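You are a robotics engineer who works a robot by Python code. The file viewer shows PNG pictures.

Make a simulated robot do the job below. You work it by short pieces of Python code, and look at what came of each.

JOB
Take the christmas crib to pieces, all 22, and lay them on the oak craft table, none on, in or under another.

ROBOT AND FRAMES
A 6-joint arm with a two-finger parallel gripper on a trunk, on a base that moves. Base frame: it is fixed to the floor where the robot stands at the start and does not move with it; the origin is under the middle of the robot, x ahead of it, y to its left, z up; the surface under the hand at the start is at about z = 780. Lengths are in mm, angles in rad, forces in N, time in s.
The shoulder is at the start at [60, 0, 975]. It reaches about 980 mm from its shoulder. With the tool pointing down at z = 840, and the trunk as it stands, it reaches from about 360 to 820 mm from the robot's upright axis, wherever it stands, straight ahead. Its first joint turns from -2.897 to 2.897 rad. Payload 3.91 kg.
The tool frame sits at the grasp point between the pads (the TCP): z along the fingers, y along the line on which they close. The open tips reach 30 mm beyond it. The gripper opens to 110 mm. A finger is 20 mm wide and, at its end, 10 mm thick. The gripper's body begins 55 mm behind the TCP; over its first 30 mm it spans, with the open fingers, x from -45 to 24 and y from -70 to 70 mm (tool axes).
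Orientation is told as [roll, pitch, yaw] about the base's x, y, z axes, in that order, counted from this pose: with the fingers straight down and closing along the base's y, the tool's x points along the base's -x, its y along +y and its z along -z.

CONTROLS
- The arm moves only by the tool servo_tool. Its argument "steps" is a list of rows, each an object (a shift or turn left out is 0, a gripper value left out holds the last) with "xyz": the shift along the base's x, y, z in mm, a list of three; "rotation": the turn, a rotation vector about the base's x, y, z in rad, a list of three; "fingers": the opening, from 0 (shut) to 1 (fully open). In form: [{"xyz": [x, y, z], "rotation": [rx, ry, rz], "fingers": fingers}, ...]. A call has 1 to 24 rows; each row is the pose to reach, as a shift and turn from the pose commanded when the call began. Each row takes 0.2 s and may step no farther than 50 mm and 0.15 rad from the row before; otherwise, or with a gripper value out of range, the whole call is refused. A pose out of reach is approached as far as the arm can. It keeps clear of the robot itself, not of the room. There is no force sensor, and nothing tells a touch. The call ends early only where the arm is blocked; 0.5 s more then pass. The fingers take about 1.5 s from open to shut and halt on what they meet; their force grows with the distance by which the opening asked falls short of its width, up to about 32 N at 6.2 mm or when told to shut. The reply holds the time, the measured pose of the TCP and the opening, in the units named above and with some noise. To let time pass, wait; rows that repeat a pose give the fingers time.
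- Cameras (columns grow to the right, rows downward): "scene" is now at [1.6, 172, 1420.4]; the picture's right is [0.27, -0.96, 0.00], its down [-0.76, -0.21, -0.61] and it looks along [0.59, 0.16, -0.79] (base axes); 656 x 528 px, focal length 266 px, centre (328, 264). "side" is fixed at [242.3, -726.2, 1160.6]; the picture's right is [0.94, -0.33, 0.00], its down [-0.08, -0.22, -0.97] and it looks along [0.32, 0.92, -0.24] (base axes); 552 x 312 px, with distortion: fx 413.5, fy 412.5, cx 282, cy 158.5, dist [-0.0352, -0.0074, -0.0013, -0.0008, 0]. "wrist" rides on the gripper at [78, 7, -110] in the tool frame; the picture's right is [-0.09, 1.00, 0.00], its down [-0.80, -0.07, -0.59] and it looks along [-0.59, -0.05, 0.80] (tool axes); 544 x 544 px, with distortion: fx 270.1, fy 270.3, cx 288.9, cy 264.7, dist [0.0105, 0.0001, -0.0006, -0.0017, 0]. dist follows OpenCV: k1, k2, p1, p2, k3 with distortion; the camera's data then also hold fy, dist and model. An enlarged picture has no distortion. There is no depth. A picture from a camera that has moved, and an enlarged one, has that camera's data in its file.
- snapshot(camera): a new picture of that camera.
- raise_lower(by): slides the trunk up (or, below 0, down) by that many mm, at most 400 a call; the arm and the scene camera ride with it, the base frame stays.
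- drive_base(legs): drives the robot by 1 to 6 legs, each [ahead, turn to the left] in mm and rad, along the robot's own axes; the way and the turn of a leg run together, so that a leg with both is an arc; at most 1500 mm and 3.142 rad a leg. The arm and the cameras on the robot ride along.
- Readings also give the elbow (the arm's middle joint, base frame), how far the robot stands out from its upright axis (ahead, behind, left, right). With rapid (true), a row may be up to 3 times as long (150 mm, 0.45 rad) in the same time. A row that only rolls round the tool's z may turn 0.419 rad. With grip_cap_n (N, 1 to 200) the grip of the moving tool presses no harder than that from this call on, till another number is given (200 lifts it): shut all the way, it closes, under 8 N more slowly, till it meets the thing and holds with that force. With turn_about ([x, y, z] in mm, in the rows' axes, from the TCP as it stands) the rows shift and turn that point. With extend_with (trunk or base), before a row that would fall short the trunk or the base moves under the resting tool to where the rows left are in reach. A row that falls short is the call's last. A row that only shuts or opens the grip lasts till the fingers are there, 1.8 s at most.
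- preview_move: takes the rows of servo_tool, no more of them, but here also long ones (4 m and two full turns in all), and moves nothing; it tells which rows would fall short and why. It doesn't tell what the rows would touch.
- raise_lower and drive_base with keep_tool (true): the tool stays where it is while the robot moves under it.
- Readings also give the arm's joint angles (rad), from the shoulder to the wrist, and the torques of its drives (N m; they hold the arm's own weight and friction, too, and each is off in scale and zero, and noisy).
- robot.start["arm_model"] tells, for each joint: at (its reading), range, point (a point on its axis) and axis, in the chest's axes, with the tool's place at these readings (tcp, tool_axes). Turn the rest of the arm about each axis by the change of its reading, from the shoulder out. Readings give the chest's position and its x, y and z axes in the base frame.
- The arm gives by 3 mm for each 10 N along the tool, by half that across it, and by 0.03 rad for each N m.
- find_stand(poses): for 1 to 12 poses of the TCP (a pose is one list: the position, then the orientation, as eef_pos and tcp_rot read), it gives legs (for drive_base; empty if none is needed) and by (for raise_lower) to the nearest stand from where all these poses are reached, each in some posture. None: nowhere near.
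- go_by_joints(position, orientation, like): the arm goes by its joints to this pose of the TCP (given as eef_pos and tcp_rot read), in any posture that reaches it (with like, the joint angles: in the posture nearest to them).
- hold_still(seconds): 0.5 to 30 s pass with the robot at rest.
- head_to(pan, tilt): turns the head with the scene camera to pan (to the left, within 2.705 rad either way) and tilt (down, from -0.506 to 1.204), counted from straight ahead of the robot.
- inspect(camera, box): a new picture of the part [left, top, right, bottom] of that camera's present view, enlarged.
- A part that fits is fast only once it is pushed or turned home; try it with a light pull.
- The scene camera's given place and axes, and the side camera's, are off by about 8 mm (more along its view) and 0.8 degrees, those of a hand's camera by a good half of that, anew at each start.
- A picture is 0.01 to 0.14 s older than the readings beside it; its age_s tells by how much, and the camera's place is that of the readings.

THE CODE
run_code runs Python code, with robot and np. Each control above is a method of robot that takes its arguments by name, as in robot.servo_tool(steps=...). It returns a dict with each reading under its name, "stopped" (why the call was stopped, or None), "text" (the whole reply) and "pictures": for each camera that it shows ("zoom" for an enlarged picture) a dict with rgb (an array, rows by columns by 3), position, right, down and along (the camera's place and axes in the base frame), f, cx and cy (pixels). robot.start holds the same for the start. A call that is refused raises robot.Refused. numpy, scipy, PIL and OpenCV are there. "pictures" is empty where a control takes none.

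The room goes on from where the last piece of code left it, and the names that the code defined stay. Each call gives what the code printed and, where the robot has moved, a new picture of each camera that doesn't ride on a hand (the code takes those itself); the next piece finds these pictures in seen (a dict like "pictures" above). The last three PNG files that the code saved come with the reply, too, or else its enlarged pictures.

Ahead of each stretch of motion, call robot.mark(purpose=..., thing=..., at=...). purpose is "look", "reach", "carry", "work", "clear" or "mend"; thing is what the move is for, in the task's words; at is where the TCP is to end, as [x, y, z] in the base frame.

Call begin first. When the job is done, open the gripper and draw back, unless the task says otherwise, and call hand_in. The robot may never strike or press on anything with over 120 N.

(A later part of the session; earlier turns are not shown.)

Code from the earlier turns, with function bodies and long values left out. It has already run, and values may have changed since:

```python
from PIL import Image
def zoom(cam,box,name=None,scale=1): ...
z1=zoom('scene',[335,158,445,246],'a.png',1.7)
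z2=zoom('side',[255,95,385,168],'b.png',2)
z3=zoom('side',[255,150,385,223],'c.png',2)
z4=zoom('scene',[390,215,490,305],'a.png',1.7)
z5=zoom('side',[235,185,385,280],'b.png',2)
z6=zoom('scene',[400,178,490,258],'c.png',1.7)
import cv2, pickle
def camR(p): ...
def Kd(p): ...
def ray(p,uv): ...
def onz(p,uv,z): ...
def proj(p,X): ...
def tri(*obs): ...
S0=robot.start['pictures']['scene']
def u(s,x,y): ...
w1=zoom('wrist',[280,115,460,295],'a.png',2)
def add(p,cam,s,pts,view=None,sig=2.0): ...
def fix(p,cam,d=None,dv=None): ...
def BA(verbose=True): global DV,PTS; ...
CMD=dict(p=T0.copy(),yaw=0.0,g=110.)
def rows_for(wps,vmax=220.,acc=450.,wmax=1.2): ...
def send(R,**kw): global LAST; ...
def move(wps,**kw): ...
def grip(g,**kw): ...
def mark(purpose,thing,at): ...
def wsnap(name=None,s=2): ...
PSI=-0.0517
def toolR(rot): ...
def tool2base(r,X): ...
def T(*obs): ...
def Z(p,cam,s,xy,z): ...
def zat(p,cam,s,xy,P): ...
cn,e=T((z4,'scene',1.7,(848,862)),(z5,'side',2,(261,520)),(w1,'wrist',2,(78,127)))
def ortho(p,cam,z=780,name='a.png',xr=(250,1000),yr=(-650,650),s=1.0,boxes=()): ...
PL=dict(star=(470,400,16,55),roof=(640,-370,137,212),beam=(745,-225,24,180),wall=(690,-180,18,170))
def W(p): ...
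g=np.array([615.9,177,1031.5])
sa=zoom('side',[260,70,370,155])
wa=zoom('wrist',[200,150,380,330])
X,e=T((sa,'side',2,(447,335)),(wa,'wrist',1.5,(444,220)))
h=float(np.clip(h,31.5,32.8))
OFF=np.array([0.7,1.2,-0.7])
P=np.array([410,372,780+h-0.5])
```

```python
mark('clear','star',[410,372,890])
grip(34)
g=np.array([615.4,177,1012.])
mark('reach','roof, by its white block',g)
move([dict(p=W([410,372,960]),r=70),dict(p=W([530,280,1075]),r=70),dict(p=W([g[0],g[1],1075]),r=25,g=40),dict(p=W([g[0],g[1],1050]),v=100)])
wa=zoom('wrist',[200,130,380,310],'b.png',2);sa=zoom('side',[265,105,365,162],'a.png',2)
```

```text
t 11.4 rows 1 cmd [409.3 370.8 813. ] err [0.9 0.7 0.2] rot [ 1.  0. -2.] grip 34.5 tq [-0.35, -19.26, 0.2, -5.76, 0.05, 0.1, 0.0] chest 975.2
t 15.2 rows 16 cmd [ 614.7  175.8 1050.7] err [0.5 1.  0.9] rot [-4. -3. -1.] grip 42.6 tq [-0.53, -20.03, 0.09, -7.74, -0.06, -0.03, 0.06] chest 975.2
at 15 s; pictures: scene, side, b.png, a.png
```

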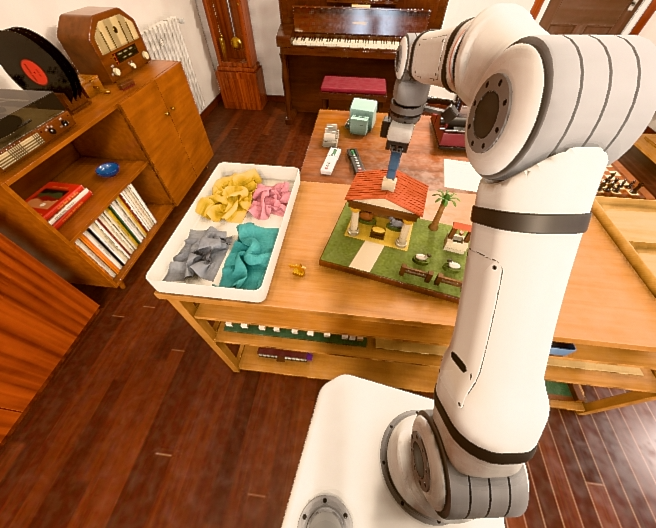

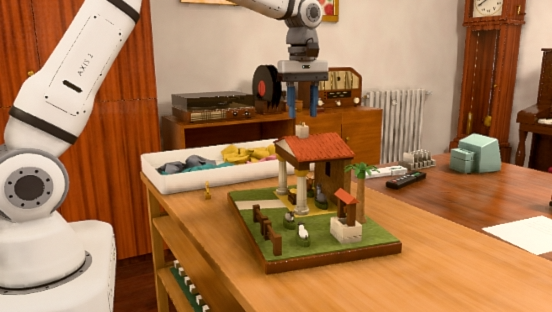

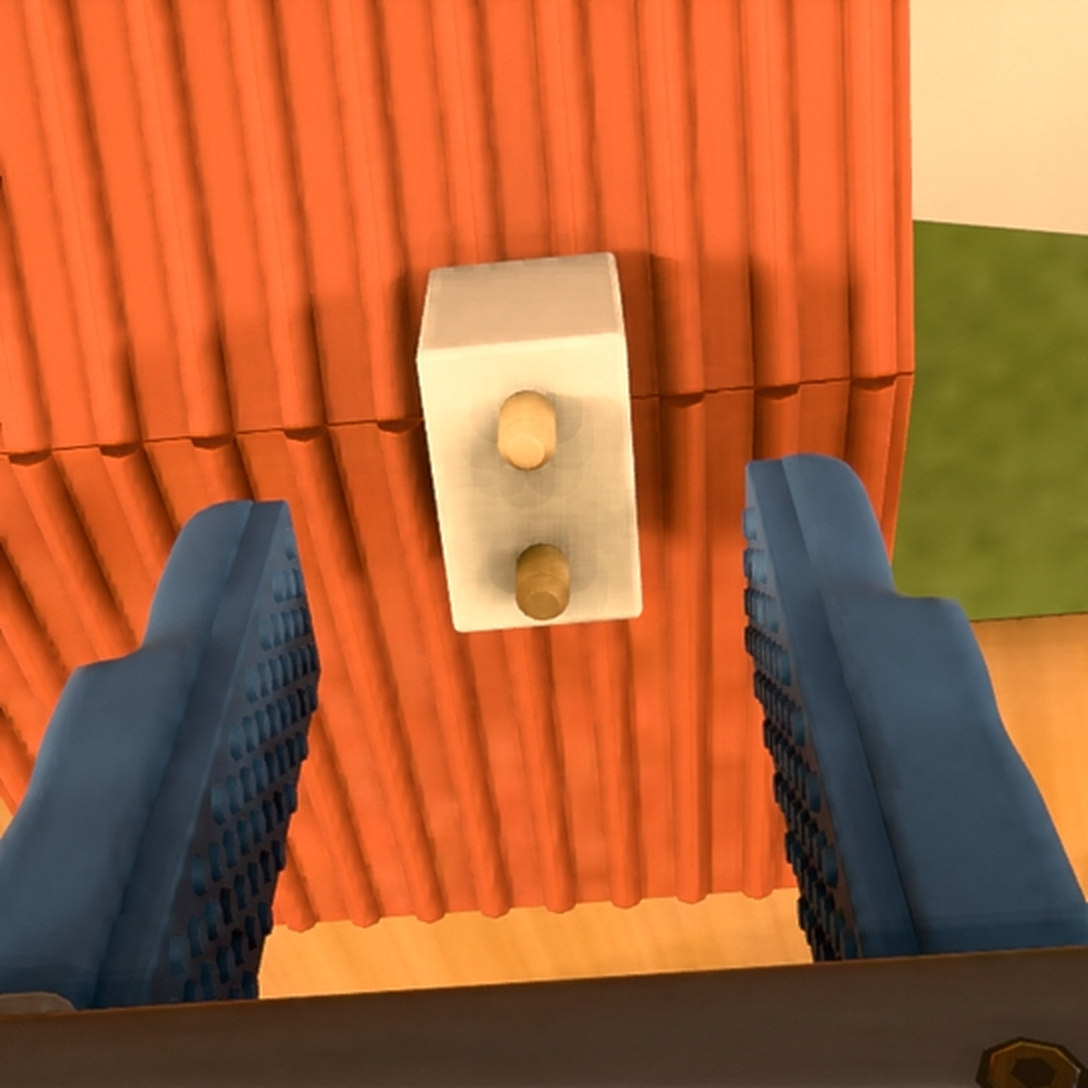

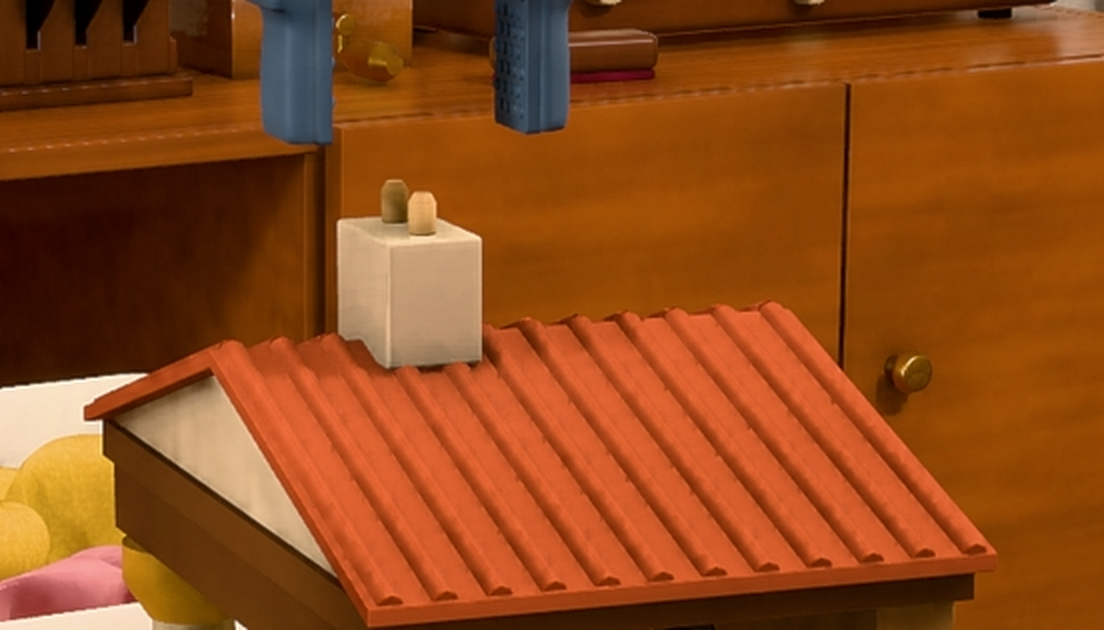

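```python
print('ridge front',T((sa,'side',2,(216,342)),(wa,'wrist',2,(913,373))))
for n,(a_,b_) in dict(FR=((388,245),(623,333)),BR=((482,237),(417,351)),FL=((338,219),(642,616))).items(): print(n,T((sa,'side',2,a_),(wa,'wrist',2,b_)))
print('rib top',T((sa,'side',2,(276,337)),(wa,'wrist',2,(776,390))))
print('roof slab bottom FR',T((z1,'scene',1.7,(859,614)),(z3,'side',2,(372,124))))
print('beam bottom FR',T((z1,'scene',1.7,(823,651)),(z3,'side',2,(375,180))))
print('beam top FR',T((z1,'scene',1.7,(836,610)),(z3,'side',2,(373,126))))
print('beam bottom FL',T((z1,'scene',1.7,(136,495)),(z2,'side',2,(177,495))))
print('slab bottom FL',T((z1,'scene',1.7,(120,449)),(z2,'side',2,(165,441))))
```

```text
ridge front (array([570.8, 178.9, 976.6]), [0.1, 0.1])
FR (array([604. , 161.2, 998.4]), [0.2, 0.2])
BR (array([625.2, 159.8, 999. ]), [0.1, 0.1])
FL (array([605.5, 194.1, 999. ]), [0.3, 0.3])
rib top (array([585.9, 179.3, 976.3]), [1.1, 1.1])
roof slab bottom FR (array([567.8,  79.9, 931.5]), [0.1, 0.1])
beam bottom FR (array([570.6,  84.8, 914.8]), [0.0, 0.0])
beam top FR (array([570.3,  85.3, 929.3]), [0.0, 0.0])
beam bottom FL (array([580.4, 273.7, 914.2]), [0.0, 0.0])
slab bottom FL (array([578.5, 278.9, 930.5]), [0.0, 0.0])
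at 15 s; pictures: none, as the robot has not moved
```

```python
_rf=rows_for
def rows_for(wps,**kw):
    R=_rf(wps,**kw)
    # make the opening a single order instead of a ramp of tiny steps
    gs=[CMD['g']]+[w['g'] for w in wps if 'g' in w]
    if len(gs)>1:
        g0,g1=gs[0],gs[-1]
        if abs(g1-g0)>1e-6:
            k=np.argmax(np.abs(R[:,4]-g0)>0.15*abs(g1-g0))
            R[:k,4]=g0;R[k:,4]=g1
    return R
def close(wexp,**kw):
    r=grip(0,**kw)
    if r['grip_width']>wexp+1.5:
        print('wider than expected');r=robot.hold_still(seconds=0.5);print('grip',r['grip_width'])
    return r
OFF=np.array([0.7,1.2,-0.5])
g=np.array([615.4,177,1012.5])
move([dict(p=W(g),v=100)])
r=close(21.5)
if 18<r['grip_width']<23:
    mark('work','pull the roof off its pegs',g+[0,0,25])
    move([dict(p=W(g+[0,0,25]),v=30)])
sa=zoom('side',[255,105,385,190],'a.png',2);_=zoom('scene',[335,150,445,246],'b.png',1.5)
```

```text
t 16.4 rows 3 cmd [ 614.7  175.8 1013. ] err [-0.7 -0.9  0.2] rot [-4. -3. -1.] grip 40.3 tq [-0.21, -20.09, 0.13, -7.75, 0.04, 0.01, -0.01] chest 975.2
t 17.2 rows 1 cmd [ 614.7  175.8 1013. ] err [-0.5 -0.8  0. ] rot [-4. -3. -1.] grip 21.5 tq [-0.27, -19.38, 0.03, -8.07, 0.03, 0.12, 0.04] chest 975.3
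t 18.8 rows 5 cmd [ 614.7  175.8 1038. ] err [-0.7 -0.3  0.9] rot [-3. -3. -1.] grip 21.5 tq [-0.24, -20.77, -0.05, -8.72, 0.02, -0.07, 0.04] chest 975.2
at 19 s; pictures: scene, side, a.png, b.png
```

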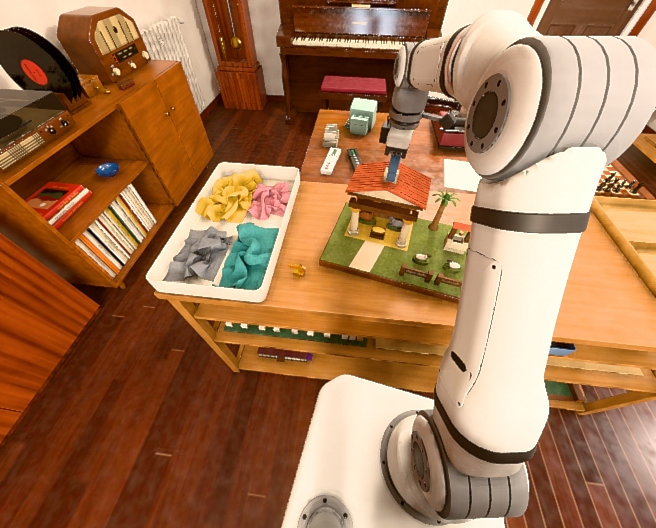

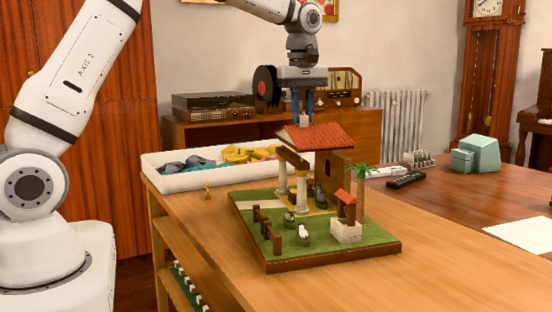

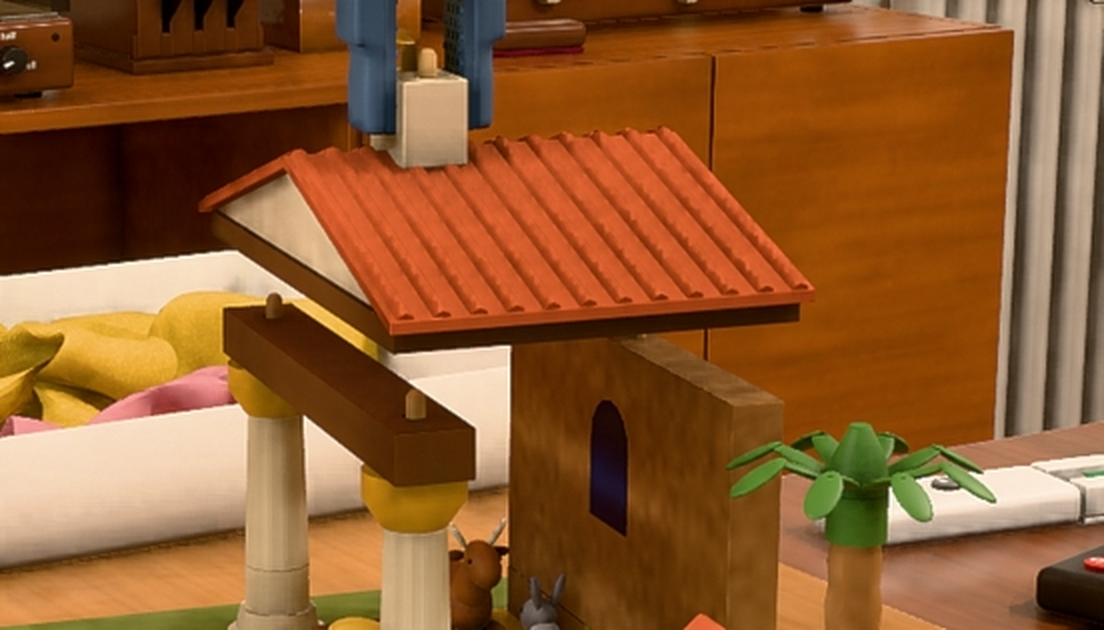

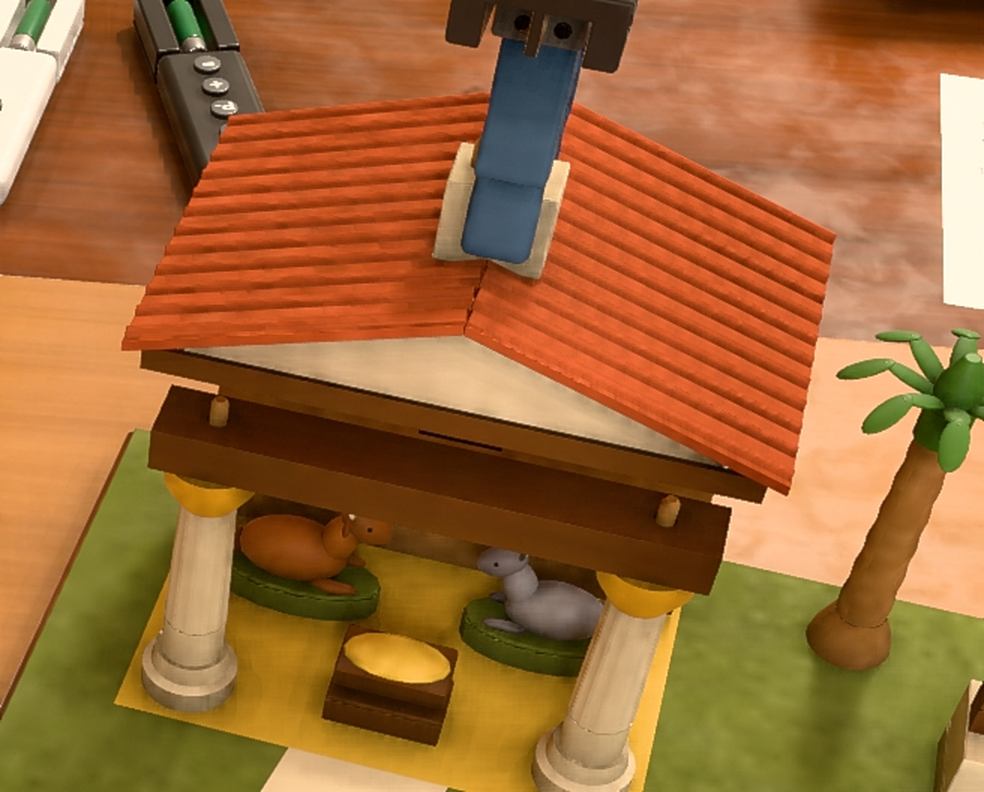

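```python
sc=zoom('scene',[335,150,445,246])
X,e=T((sa,'side',2,(392,352)),(sc,'scene',1.5,(762,502)));print(X,e,LAST['eef_pos'])
print('BR',zat(sa,'side',2,(799,321),X+np.array([127,-6.6,0])))
h=LAST['eef_pos'][2]-X[2];print(h)
OFF=np.array([0.1,0.2,0.2])
P=np.array([678,-390,780+h-1.0])
print(robot.preview_move(steps=[dict(xyz=[float(v) for v in np.array([678,-390,1065])-CMD['p']]),dict(xyz=[float(v) for v in P-CMD['p']])])['text'])
if 80<h<86:
    mark('carry','roof',P)
    move([dict(p=W([615,177,1068]),r=25),dict(p=W([P[0],P[1],1068]),r=110),dict(p=W(P+[0,0,15])),dict(p=W(P),v=35)])
    _=zoom('wrist',[100,0,480,310],'b.png',1.5)
```

```text
[566.6  79.6 957.9] [0.2, 0.2] [614.0, 175.5, 1038.9]
BR (np.float64(957.8), np.float64(4.2))
81.03425344019456
would fall short: row 1 (row 1: the arm is stretched; short by 24.0 mm and 0.0 rad; another posture of the arm reaches the last pose; with extend_with the robot looks for a place from which the rows are in reach)
t 23.8 rows 23 cmd [ 677.9 -390.2  859.8] err [ 0.4 -0.5  1.2] rot [ 0. -2. -2.] grip 21.5 tq [-0.61, -27.75, 0.32, -7.89, -0.21, -0.37, 0.08] chest 975.3
at 24 s; pictures: scene, side, b.png
```

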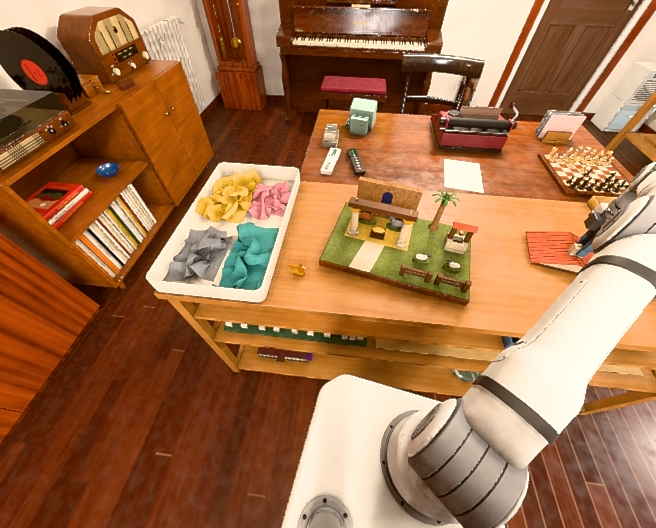

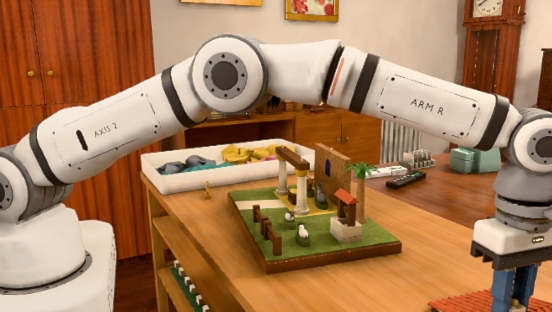

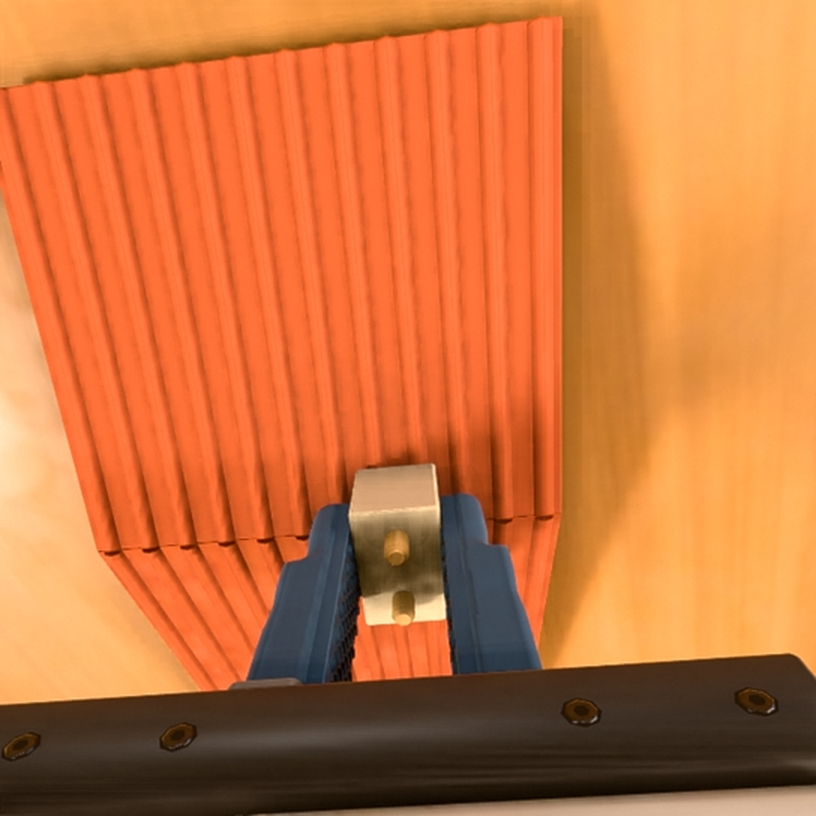

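```python
s1=zoom('scene',[335,170,435,255],'a.png',1.8)
d1=zoom('side',[268,136,378,198],'b.png',2.2)
d2=zoom('side',[268,170,378,232],'c.png',2.2)
```

```text
at 24 s; pictures: a.png, b.png, c.png
```

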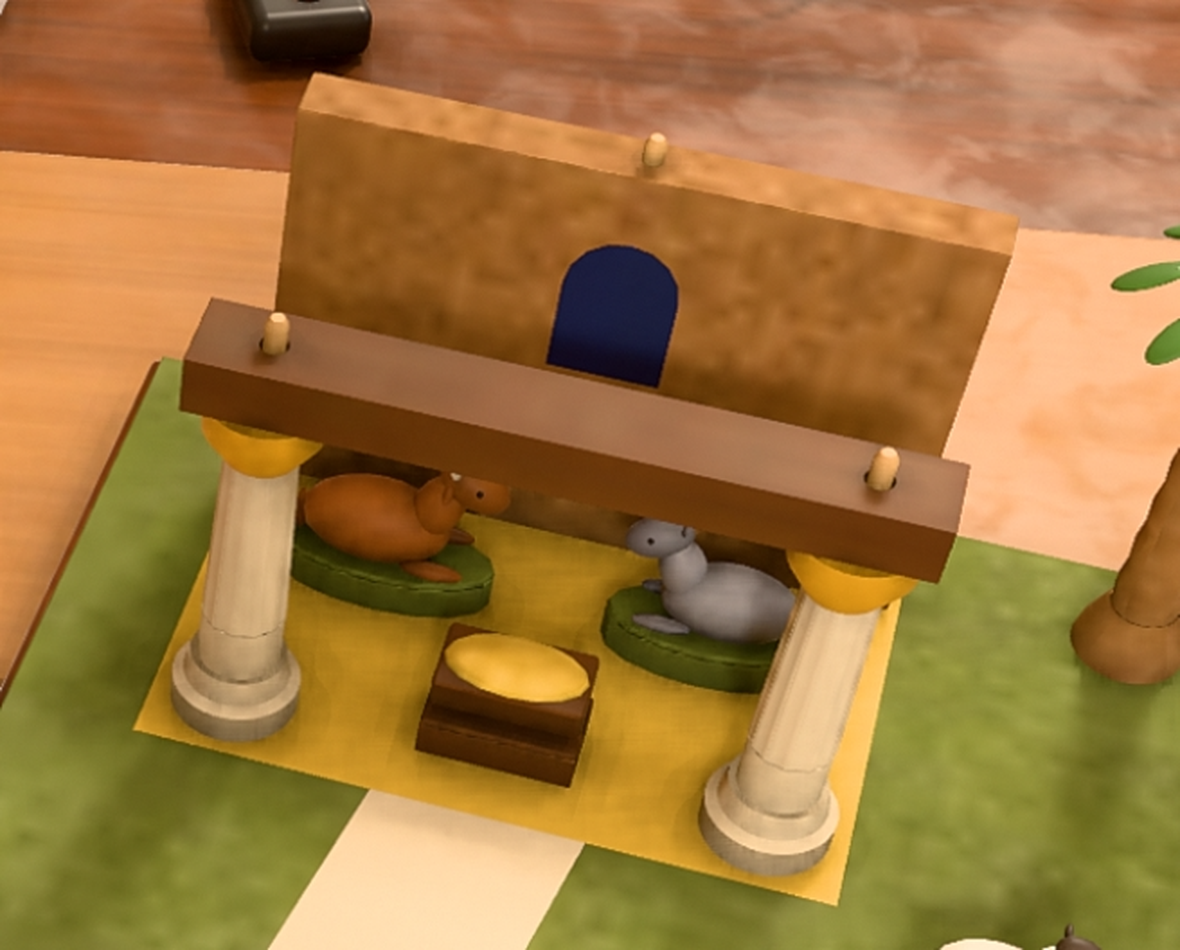

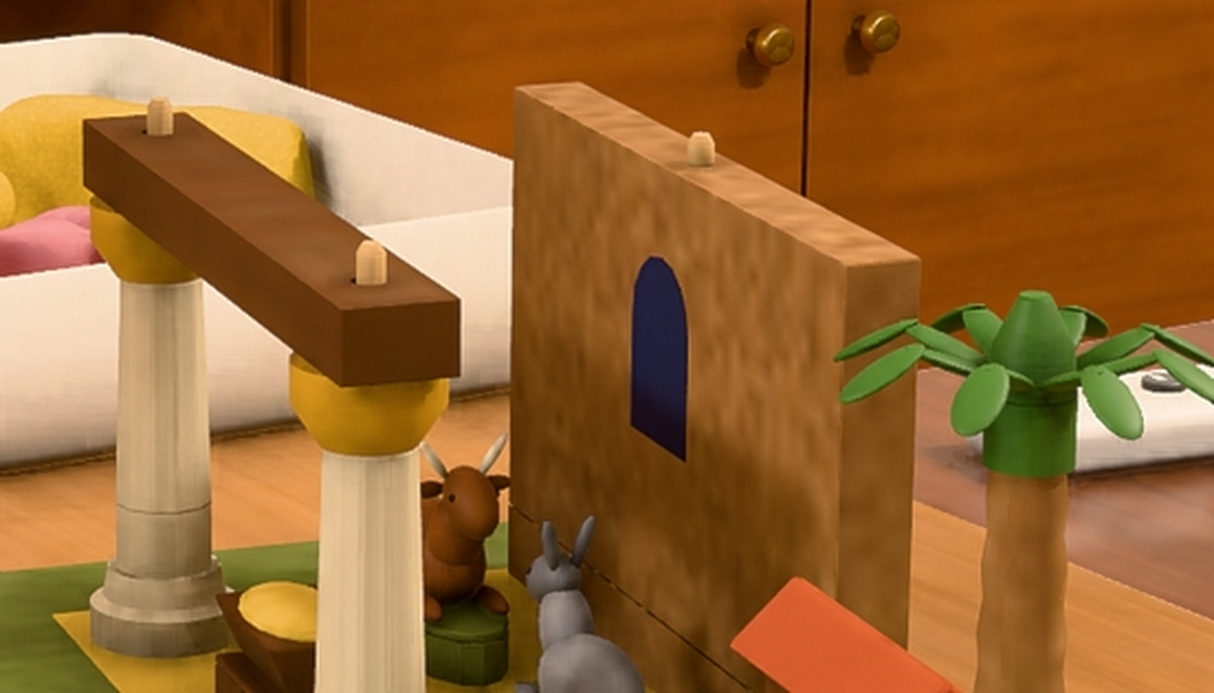

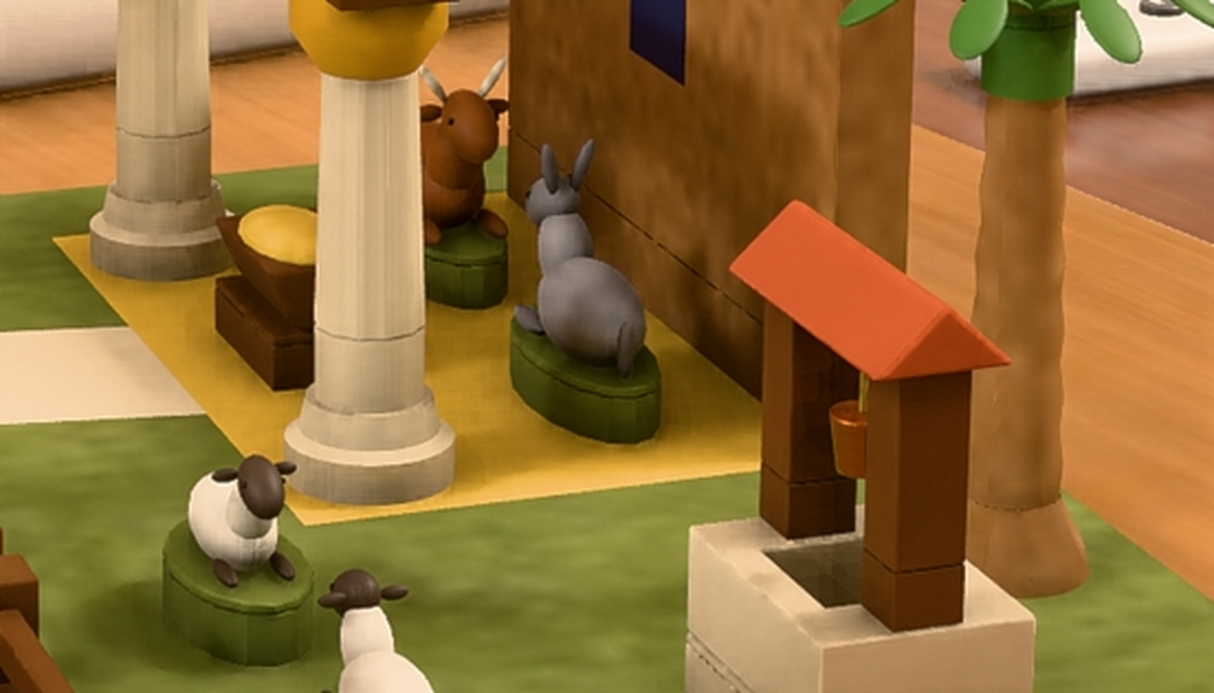

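```python
EX=np.array([np.cos(PSI),np.sin(PSI),0]);EY=np.array([-np.sin(PSI),np.cos(PSI),0])
M={}
for n,(a_,b_) in dict(beamFL=((184,361),(83,120)),beamBL=((212,298),(185,113)),beamFR=((951,535),(341,309)),beamBR=((969,465),(460,297)),beamFRb=((937,582),(341,387)),
   pegL=((277,317),(159,99)),pegR=((888,452),(370,243)),wallFL=((299,109),(514,87)),wallBL=((315,73),(579,82)),wallFR=((1009,255),(846,266)),wallBR=((1019,218),(920,259)),wallpeg=((656,137),(700,133))).items():
    M[n],e=T((s1,'scene',1.8,a_),(d1,'side',2.2,b_));print(n,M[n],e)
print('beam c',np.mean([M[k] for k in('beamFL','beamBL','beamFR','beamBR')],0),'yaw',np.round(np.arctan2(*(M['beamFL']+M['beamBL']-M['beamFR']-M['beamBR'])[:2]),4))
print('wall c',np.mean([M[k] for k in('wallFL','wallBL','wallFR','wallBR')],0),'yaw',np.round(np.arctan2(*(M['wallFL']+M['wallBL']-M['wallFR']-M['wallBR'])[:2]),4))
pt,e=T((z6,'scene',1.7,(595,173)),(d1,'side',2.2,(1035,294)));print('palm top',pt,e)
for n,xy in dict(crownbot=(1028,468),hubtop=(1030,385),cone=(1033,350)).items(): print(n,zat(d1,'side',2.2,xy,pt))
print('mm/px',np.linalg.norm(pt-fix(d1,'side')['position'])/d1['f']/2.2, np.dot(pt-fix(d1,'side')['position'],d1['along'])/d1['f']/2.2)
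for n,xy in dict(capbot=(370,449),captop=(370,368)).items(): print(n,zat(d1,'side',2.2,xy,M['pegR']))
for n,xy in dict(shaftbot=(370,400),step=(370,433),plbot=(370,476),dash=(370,324)).items(): print(n,zat(d2,'side',2.2,xy,M['pegR']))
print('mm/px col',np.dot(M['pegR']-fix(d1,'side')['position'],d1['along'])/d1['f']/2.2)
c1=zoom('scene',[420,180,470,225],'a.png',1.5)
```

```text
beamFL [579.5 273.7 930.6] [0.3, 0.3]
beamBL [605.1 272.6 930.5] [0.1, 0.1]
beamFR [570.   85.9 930.4] [0.4, 0.4]
beamBR [595.1  83.8 931. ] [0.2, 0.2]
beamFRb [570.   85.2 914.8] [0.1, 0.1]
pegL [591.9 253.8 938.8] [0.0, 0.0]
pegR [584.1 104.1 938.9] [0.1, 0.1]
wallFL [689.3 268.  930.9] [0.3, 0.3]
wallBL [706.5 267.2 931. ] [0.2, 0.2]
wallFR [680.5  79.9 930.5] [0.1, 0.1]
wallBR [696.9  78.5 930.7] [0.2, 0.2]
wallpeg [693.3 174.  938.3] [0.1, 0.1]
beam c [587.4 179.  930.6] yaw 0.0516
wall c [693.3 173.4 930.8] yaw 0.049
palm top [684.5  11.5 940.4] [0.2, 0.2]
crownbot (np.float64(905.5), np.float64(0.0))
hubtop (np.float64(922.3), np.float64(0.2))
cone (np.float64(929.4), np.float64(0.1))
mm/px 0.19662583837960138 0.19295086975436226
capbot (np.float64(895.0), np.float64(0.0))
captop (np.float64(912.3), np.float64(0.0))
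shaftbot (np.float64(823.1), np.float64(0.2))
step (np.float64(815.7), np.float64(0.2))
plbot (np.float64(806.1), np.float64(0.2))
dash (np.float64(840.1), np.float64(0.2))
mm/px col 0.2045428985093991
at 24 s; pictures: a.png
```

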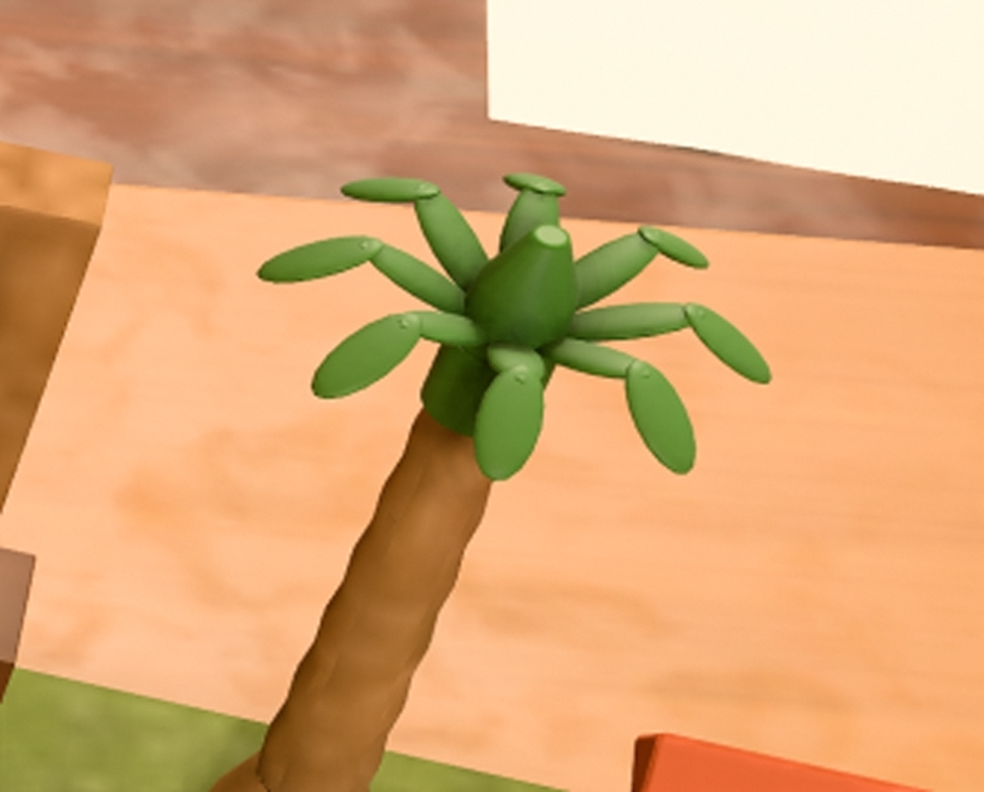

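```python
RC=np.array([EX,EY,[0,0,1.]])
OB={ # name: [x,y,z0,z1,hx,hy]
 'plate':[582.5,108.5,780,807,138,209],'star':[410,378,780,832,8,30],'roof':[698,-390.5,780,826,68,106],'roofblock':[678,-390.5,780,858,11,17],
 'beam':[587.4,179,914.8,930.6,12.6,94.5],'wall':[693.3,173.4,807,939,8.5,94],
 'capR':[584.1,104.1,895,939,16,16],'capL':[591.9,253.8,895,939,16,16],'shaftR':[584.1,104.1,823,905,12,12],'shaftL':[591.9,253.8,823,905,12,12],
 'plR':[584.1,104.1,807,840,17.5,17.5],'plL':[591.9,253.8,807,840,17.5,17.5],'crown':[684.5,11.5,905.5,941,42,42],'trunk':[684.5,11.5,807,918,13,13],
 'wroof':[616.8,-51.1,841,902,14.5,31],'well':[616.8,-51.1,807,850,21.5,29],'fenceR':[464,-40,807,845,7,42],'fenceL':[469.5,54.5,807,845,7,42],
 'sheepR':[526,-50,807,848,13,24],'sheepL':[533,40,807,848,13,24],'ox':[655,222,807,865,14,34],'donkey':[650,128,807,865,14,32],'manger':[598,179,807,838,14,20],
 'tray1':[420,560,780,850,130,110],'tray2':[680,590,780,850,130,115],'frame':[760,-680,780,840,260,135]}
def boxpts(x0,x1,y0,y1,z0,z1,st=7):
    ax=[np.linspace(a,b,max(2,int(abs(b-a)/st)+1)) for a,b in((x0,x1),(y0,y1),(z0,z1))]
    G=np.stack(np.meshgrid(*ax,indexing='ij'),-1);m=np.zeros(G.shape[:3],bool)
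    m[0]=m[-1]=True;m[:,0]=m[:,-1]=True;m[:,:,0]=m[:,:,-1]=True
    return G[m]
BODY=np.vstack([boxpts(-45,26,-72,72,-110,-55,10),boxpts(-50,50,-50,50,-260,-110,14),boxpts(52,106,-14,28,-145,-92,10)])
def handpts(g):
    F=[boxpts(-10.5,10.5,s*g/2,s*(g/2+10),5,31.5) for s in(1,-1)]+[boxpts(-12,12,s*g/2,s*(g/2+17),-55,5) for s in(1,-1)]
    return np.vstack([BODY]+F)
def dbox(X,b):
    L=(X-np.array([b[0],b[1],(b[2]+b[3])/2]))@RC.T
    q=np.abs(L)-np.array([b[4],b[5],(b[3]-b[2])/2])
    return (np.linalg.norm(np.maximum(q,0),axis=1)+np.minimum(q.max(1),0)).min()
HELD=None
def check(R,skip=(),skipheld=(),thr=14):
    Q=np.vstack([np.r_[CMD['p'],CMD['yaw'],CMD['g']],R]);res={}
    for a,b in zip(Q[:-1],Q[1:]):
        for t in np.linspace(0,1,max(2,int(np.linalg.norm(b[:3]-a[:3])/12)+2))[1:]:
            q=a+(b-a)*t;Rt=toolR([0,0,q[3]]);g_=HELD['w'] if HELD else max(a[4],b[4])
            X=q[:3]+handpts(g_)@Rt.T
            XH=q[:3]+HELD['pts']@Rt.T if HELD else None
            for n,bb in OB.items():
                if HELD and n==HELD['name']: continue
                if np.hypot(bb[0]-q[0],bb[1]-q[1])>np.hypot(bb[4],bb[5])+160: continue
                if n not in skip: res[n]=min(res.get(n,1e9),dbox(X,bb))
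                if HELD and n not in skipheld: res['held/'+n]=min(res.get('held/'+n,1e9),dbox(XH,bb))
    out={n:round(float(v),1) for n,v in res.items() if v<thr}
    rr=np.hypot(np.hypot(R[:,0]-60,R[:,1]),R[:,2]+205-975).max()
    print('near:',out,'stretch',round(rr))
    return min([v for v in res.values()]+[99]),rr
def go(wps,skip=(),skipheld=(),mind=2.,dry=False):
    R=rows_for(wps);d,rr=check(R,skip,skipheld)
    if dry: print(len(R),'rows');return
    if d<mind or rr>762: raise RuntimeError('path too near or too far')
    return send(R)
def hold(name,w):
    global HELD
    b=OB[name];tcp=np.array(LAST['eef_pos'])
    X=boxpts(-b[4],b[4],-b[5],b[5],b[2],b[3])@RC+np.array([b[0],b[1],0])
    HELD=dict(name=name,w=w,pts=(X-tcp)@toolR([0,0,CMD['yaw']]),h=tcp[2]-b[2],tcp=tcp,yaw=CMD['yaw'])
def release(g):
    global HELD
    n=HELD['name'];b=OB[n];d=np.array(LAST['eef_pos'])-HELD['tcp']
    OB[n]=[b[0]+d[0],b[1]+d[1],780,780+b[3]-b[2],b[4],b[5]];HELD=None
    r=grip(g)
    if r['grip_width']<g-4: r=robot.hold_still(seconds=.5);print('grip',r['grip_width'])
OFF=np.zeros(3)
mark('clear','roof',[678,-390,930])
grip(46)
g=np.array([587.4,179,948.5])
mark('reach','beam',g)
go([dict(p=[678,-390,1010],r=100),dict(p=[g[0],g[1],1010],r=25),dict(p=g+[0,0,32],v=100)],skip=['roofblock','roof'])
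wa=zoom('wrist',[150,0,450,300],'a.png',2)
```

```text
t 24.6 rows 1 cmd [ 677.9 -390.2  859.8] err [0.8 0.3 0.6] rot [ 0. -2. -2.] grip 45.5 tq [-0.56, -27.77, 0.43, -7.66, 0.01, -0.01, 0.01] chest 975.2
near: {} stretch 750
t 29.1 rows 20 cmd [587.4 179.  980.5] err [-1.4  0.4 -0.5] rot [ 0.  0. -2.] grip 45.5 tq [-0.11, -18.99, 0.22, -7.61, 0.09, 0.01, -0.01] chest 975.3
at 29 s; pictures: scene, side, a.png
```

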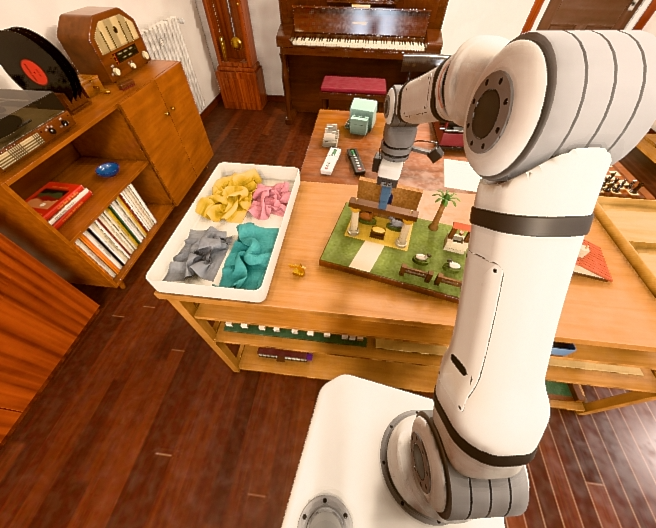

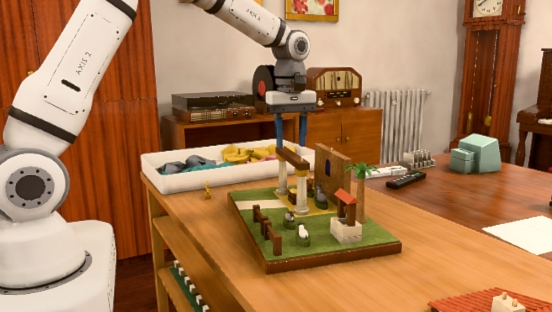

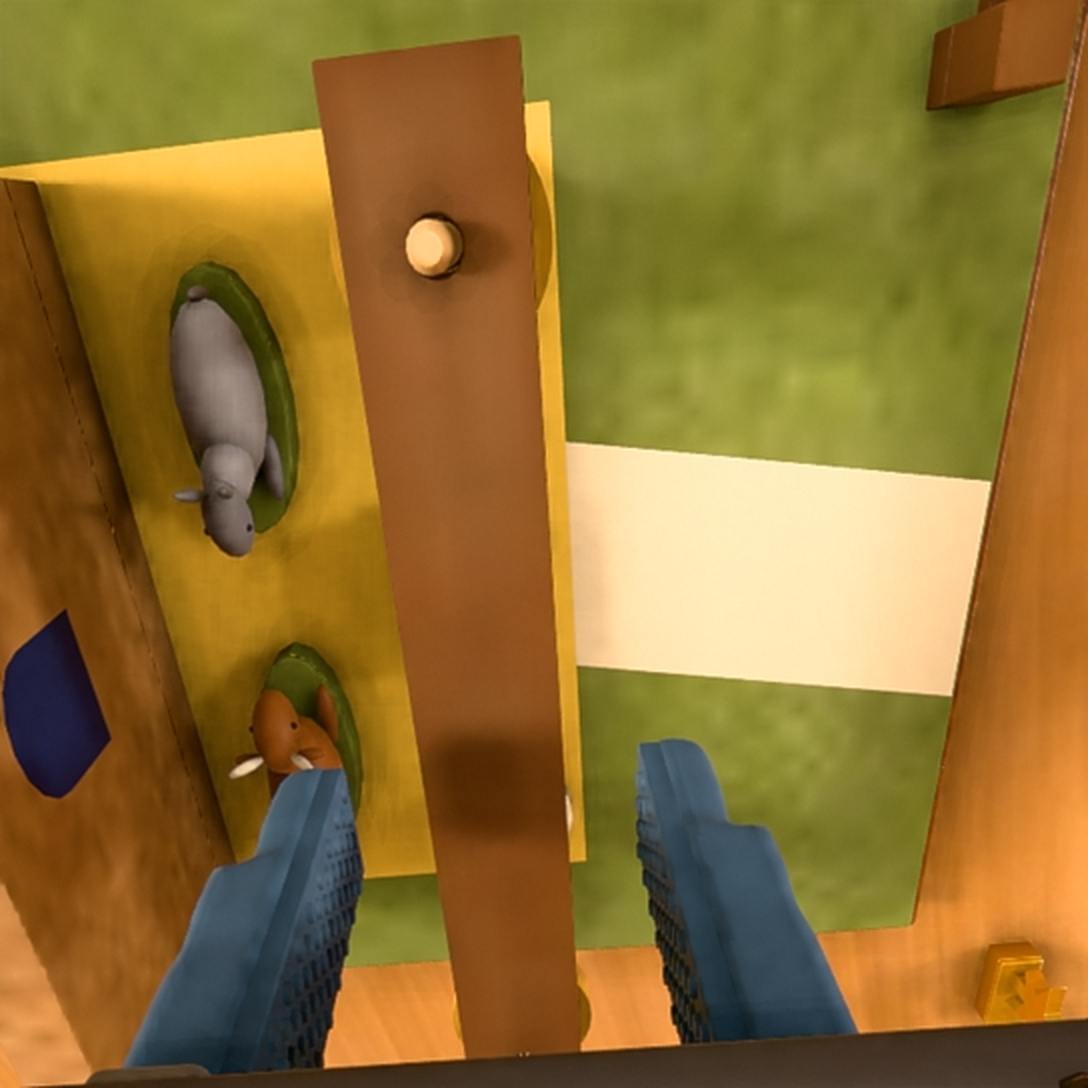

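```python
for n,xy in dict(FR=(519,35),BR=(313,62),F=(578,1052),B=(466,1055)).items(): print(n,Z(wa,'wrist',2,xy,930.6))
print('pegR',Z(wa,'wrist',2,(431,247),938.9),'yFR',Z(wa,'wrist',2,(549,101),807.1),PTS['yFR'],'yFL',Z(wa,'wrist',2,(585,860),807.1),PTS['yFL'],'gFL',Z(wa,'wrist',2,(912,924),807.1),PTS['gFL'])
wbeam=wa
e=np.array(LAST['eef_pos'])-CMD['p']
move([dict(p=g-0.7*e*[1,1,0],v=100)])
r=close(25.5)
if 22<r['grip_width']<27:
    hold('beam',25)
    mark('work','pull the beam off its pegs',g+[0,0,34])
    move([dict(p=CMD['p']+[0,0,34],v=40)])
sa=zoom('side',[255,115,385,200],'a.png',2)
```

```text
FR [569.4  85.  930.6]
BR [594.8  83.8 930.6]
F [578.8 250.3 930.6]
B [603.4 247.5 930.6]
pegR [583.4 104.1 938.9] yFR [560.3  81.8 807.1] [561.1  82.  807.1] yFL [571.1 275.7 807.1] [571.  277.3 807.1] gFL [459.6 318.5 807.1] [459.7 319.7 807.1]
t 30.2 rows 3 cmd [588.4 178.7 948.5] err [ 0.8 -0.2  0.7] rot [ 0. -2. -2.] grip 45.5 tq [-0.54, -19.3, 0.2, -7.39, -0.01, -0.04, 0.0] chest 975.3
t 30.9 rows 1 cmd [588.4 178.7 948.5] err [ 0.7 -0.1  0.3] rot [ 0.  0. -2.] grip 25.0 tq [-0.2, -20.21, 0.16, -7.86, 0.0, 0.09, 0.03] chest 975.2
t 32.3 rows 5 cmd [588.4 178.7 982.5] err [ 0.2 -0.   1.2] rot [ 0.  0. -2.] grip 25.0 tq [-0.27, -19.0, 0.18, -8.16, 0.02, 0.11, 0.04] chest 975.2
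at 32 s; pictures: scene, side, a.png
```

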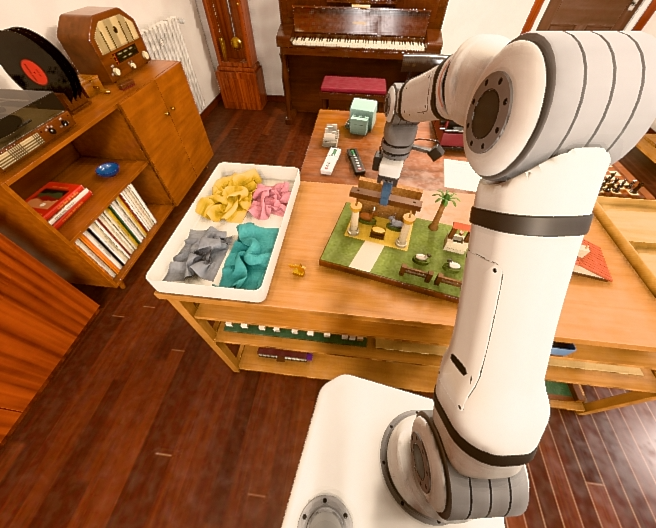

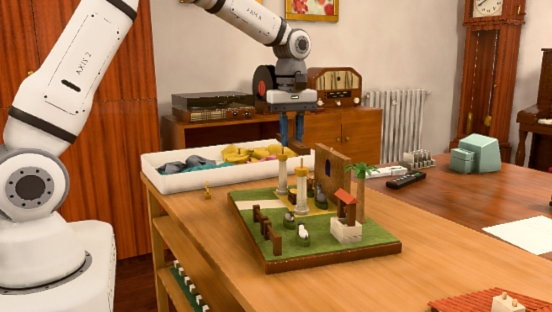

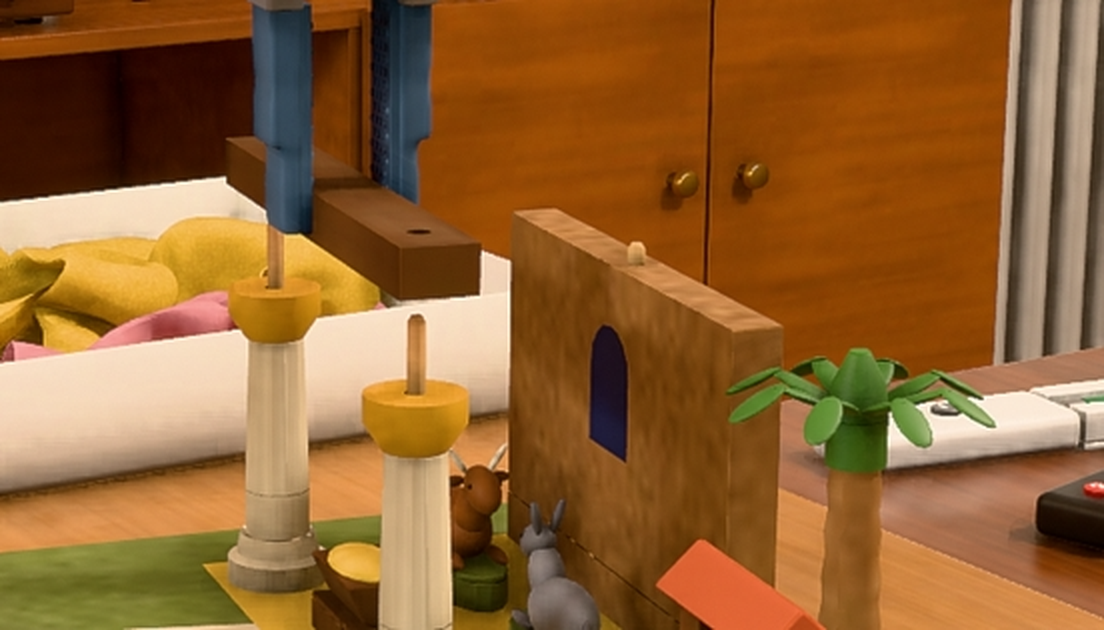

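```python
OB['shaftR'][3]=895;OB['shaftL'][3]=895
OB['pegR']=[583.7,104.1,895,939,3,3];OB['pegL']=[591.6,253.6,895,939,3,3]
OB['capR']=[583.7,104.1,895,914.8,16,16];OB['capL']=[591.6,253.6,895,914.8,16,16]
def placez(): return 780+HELD['h']-0.9
P=np.array([765,-140,placez()])
mark('carry','beam',P)
go([dict(p=[588,179,1003],r=18),dict(p=[P[0],P[1],1003],r=55),dict(p=P+[0,0,14]),dict(p=P,v=35)])
_=zoom('side',[330,170,552,296],'a.png',2)
```

```text
near: {} stretch 744
t 36.1 rows 17 cmd [ 765.  -140.   813.1] err [-0.6  0.9 -1.3] rot [-1.  0. -2.] grip 25.0 tq [-0.36, -25.65, 0.24, -7.87, -0.17, -0.01, 0.0] chest 975.3
at 36 s; pictures: scene, side, a.png
```

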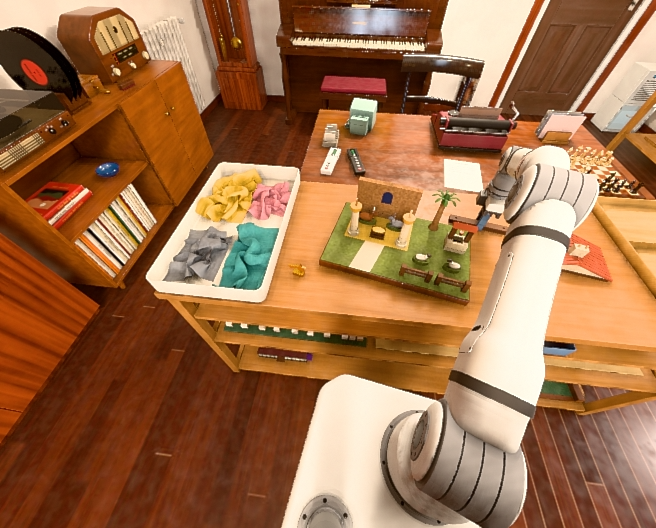

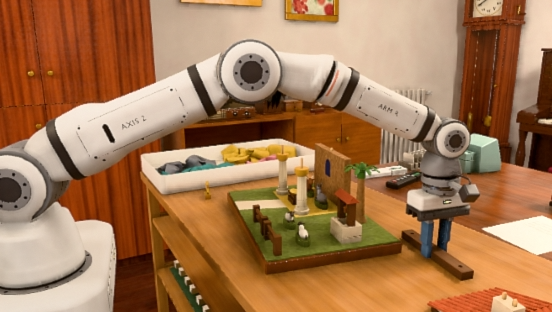

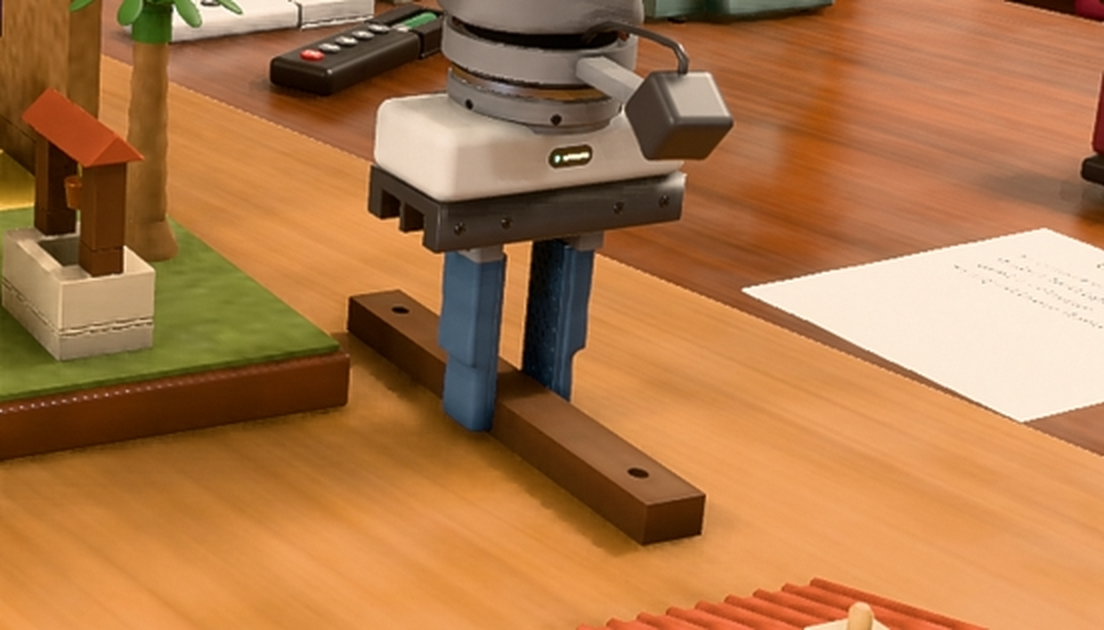

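```python
sa=zoom('side',[420,230,530,292],'a.png',2);wa=zoom('wrist',[200,0,400,200],'b.png',2)
```

```text
at 36 s; pictures: a.png, b.png
```

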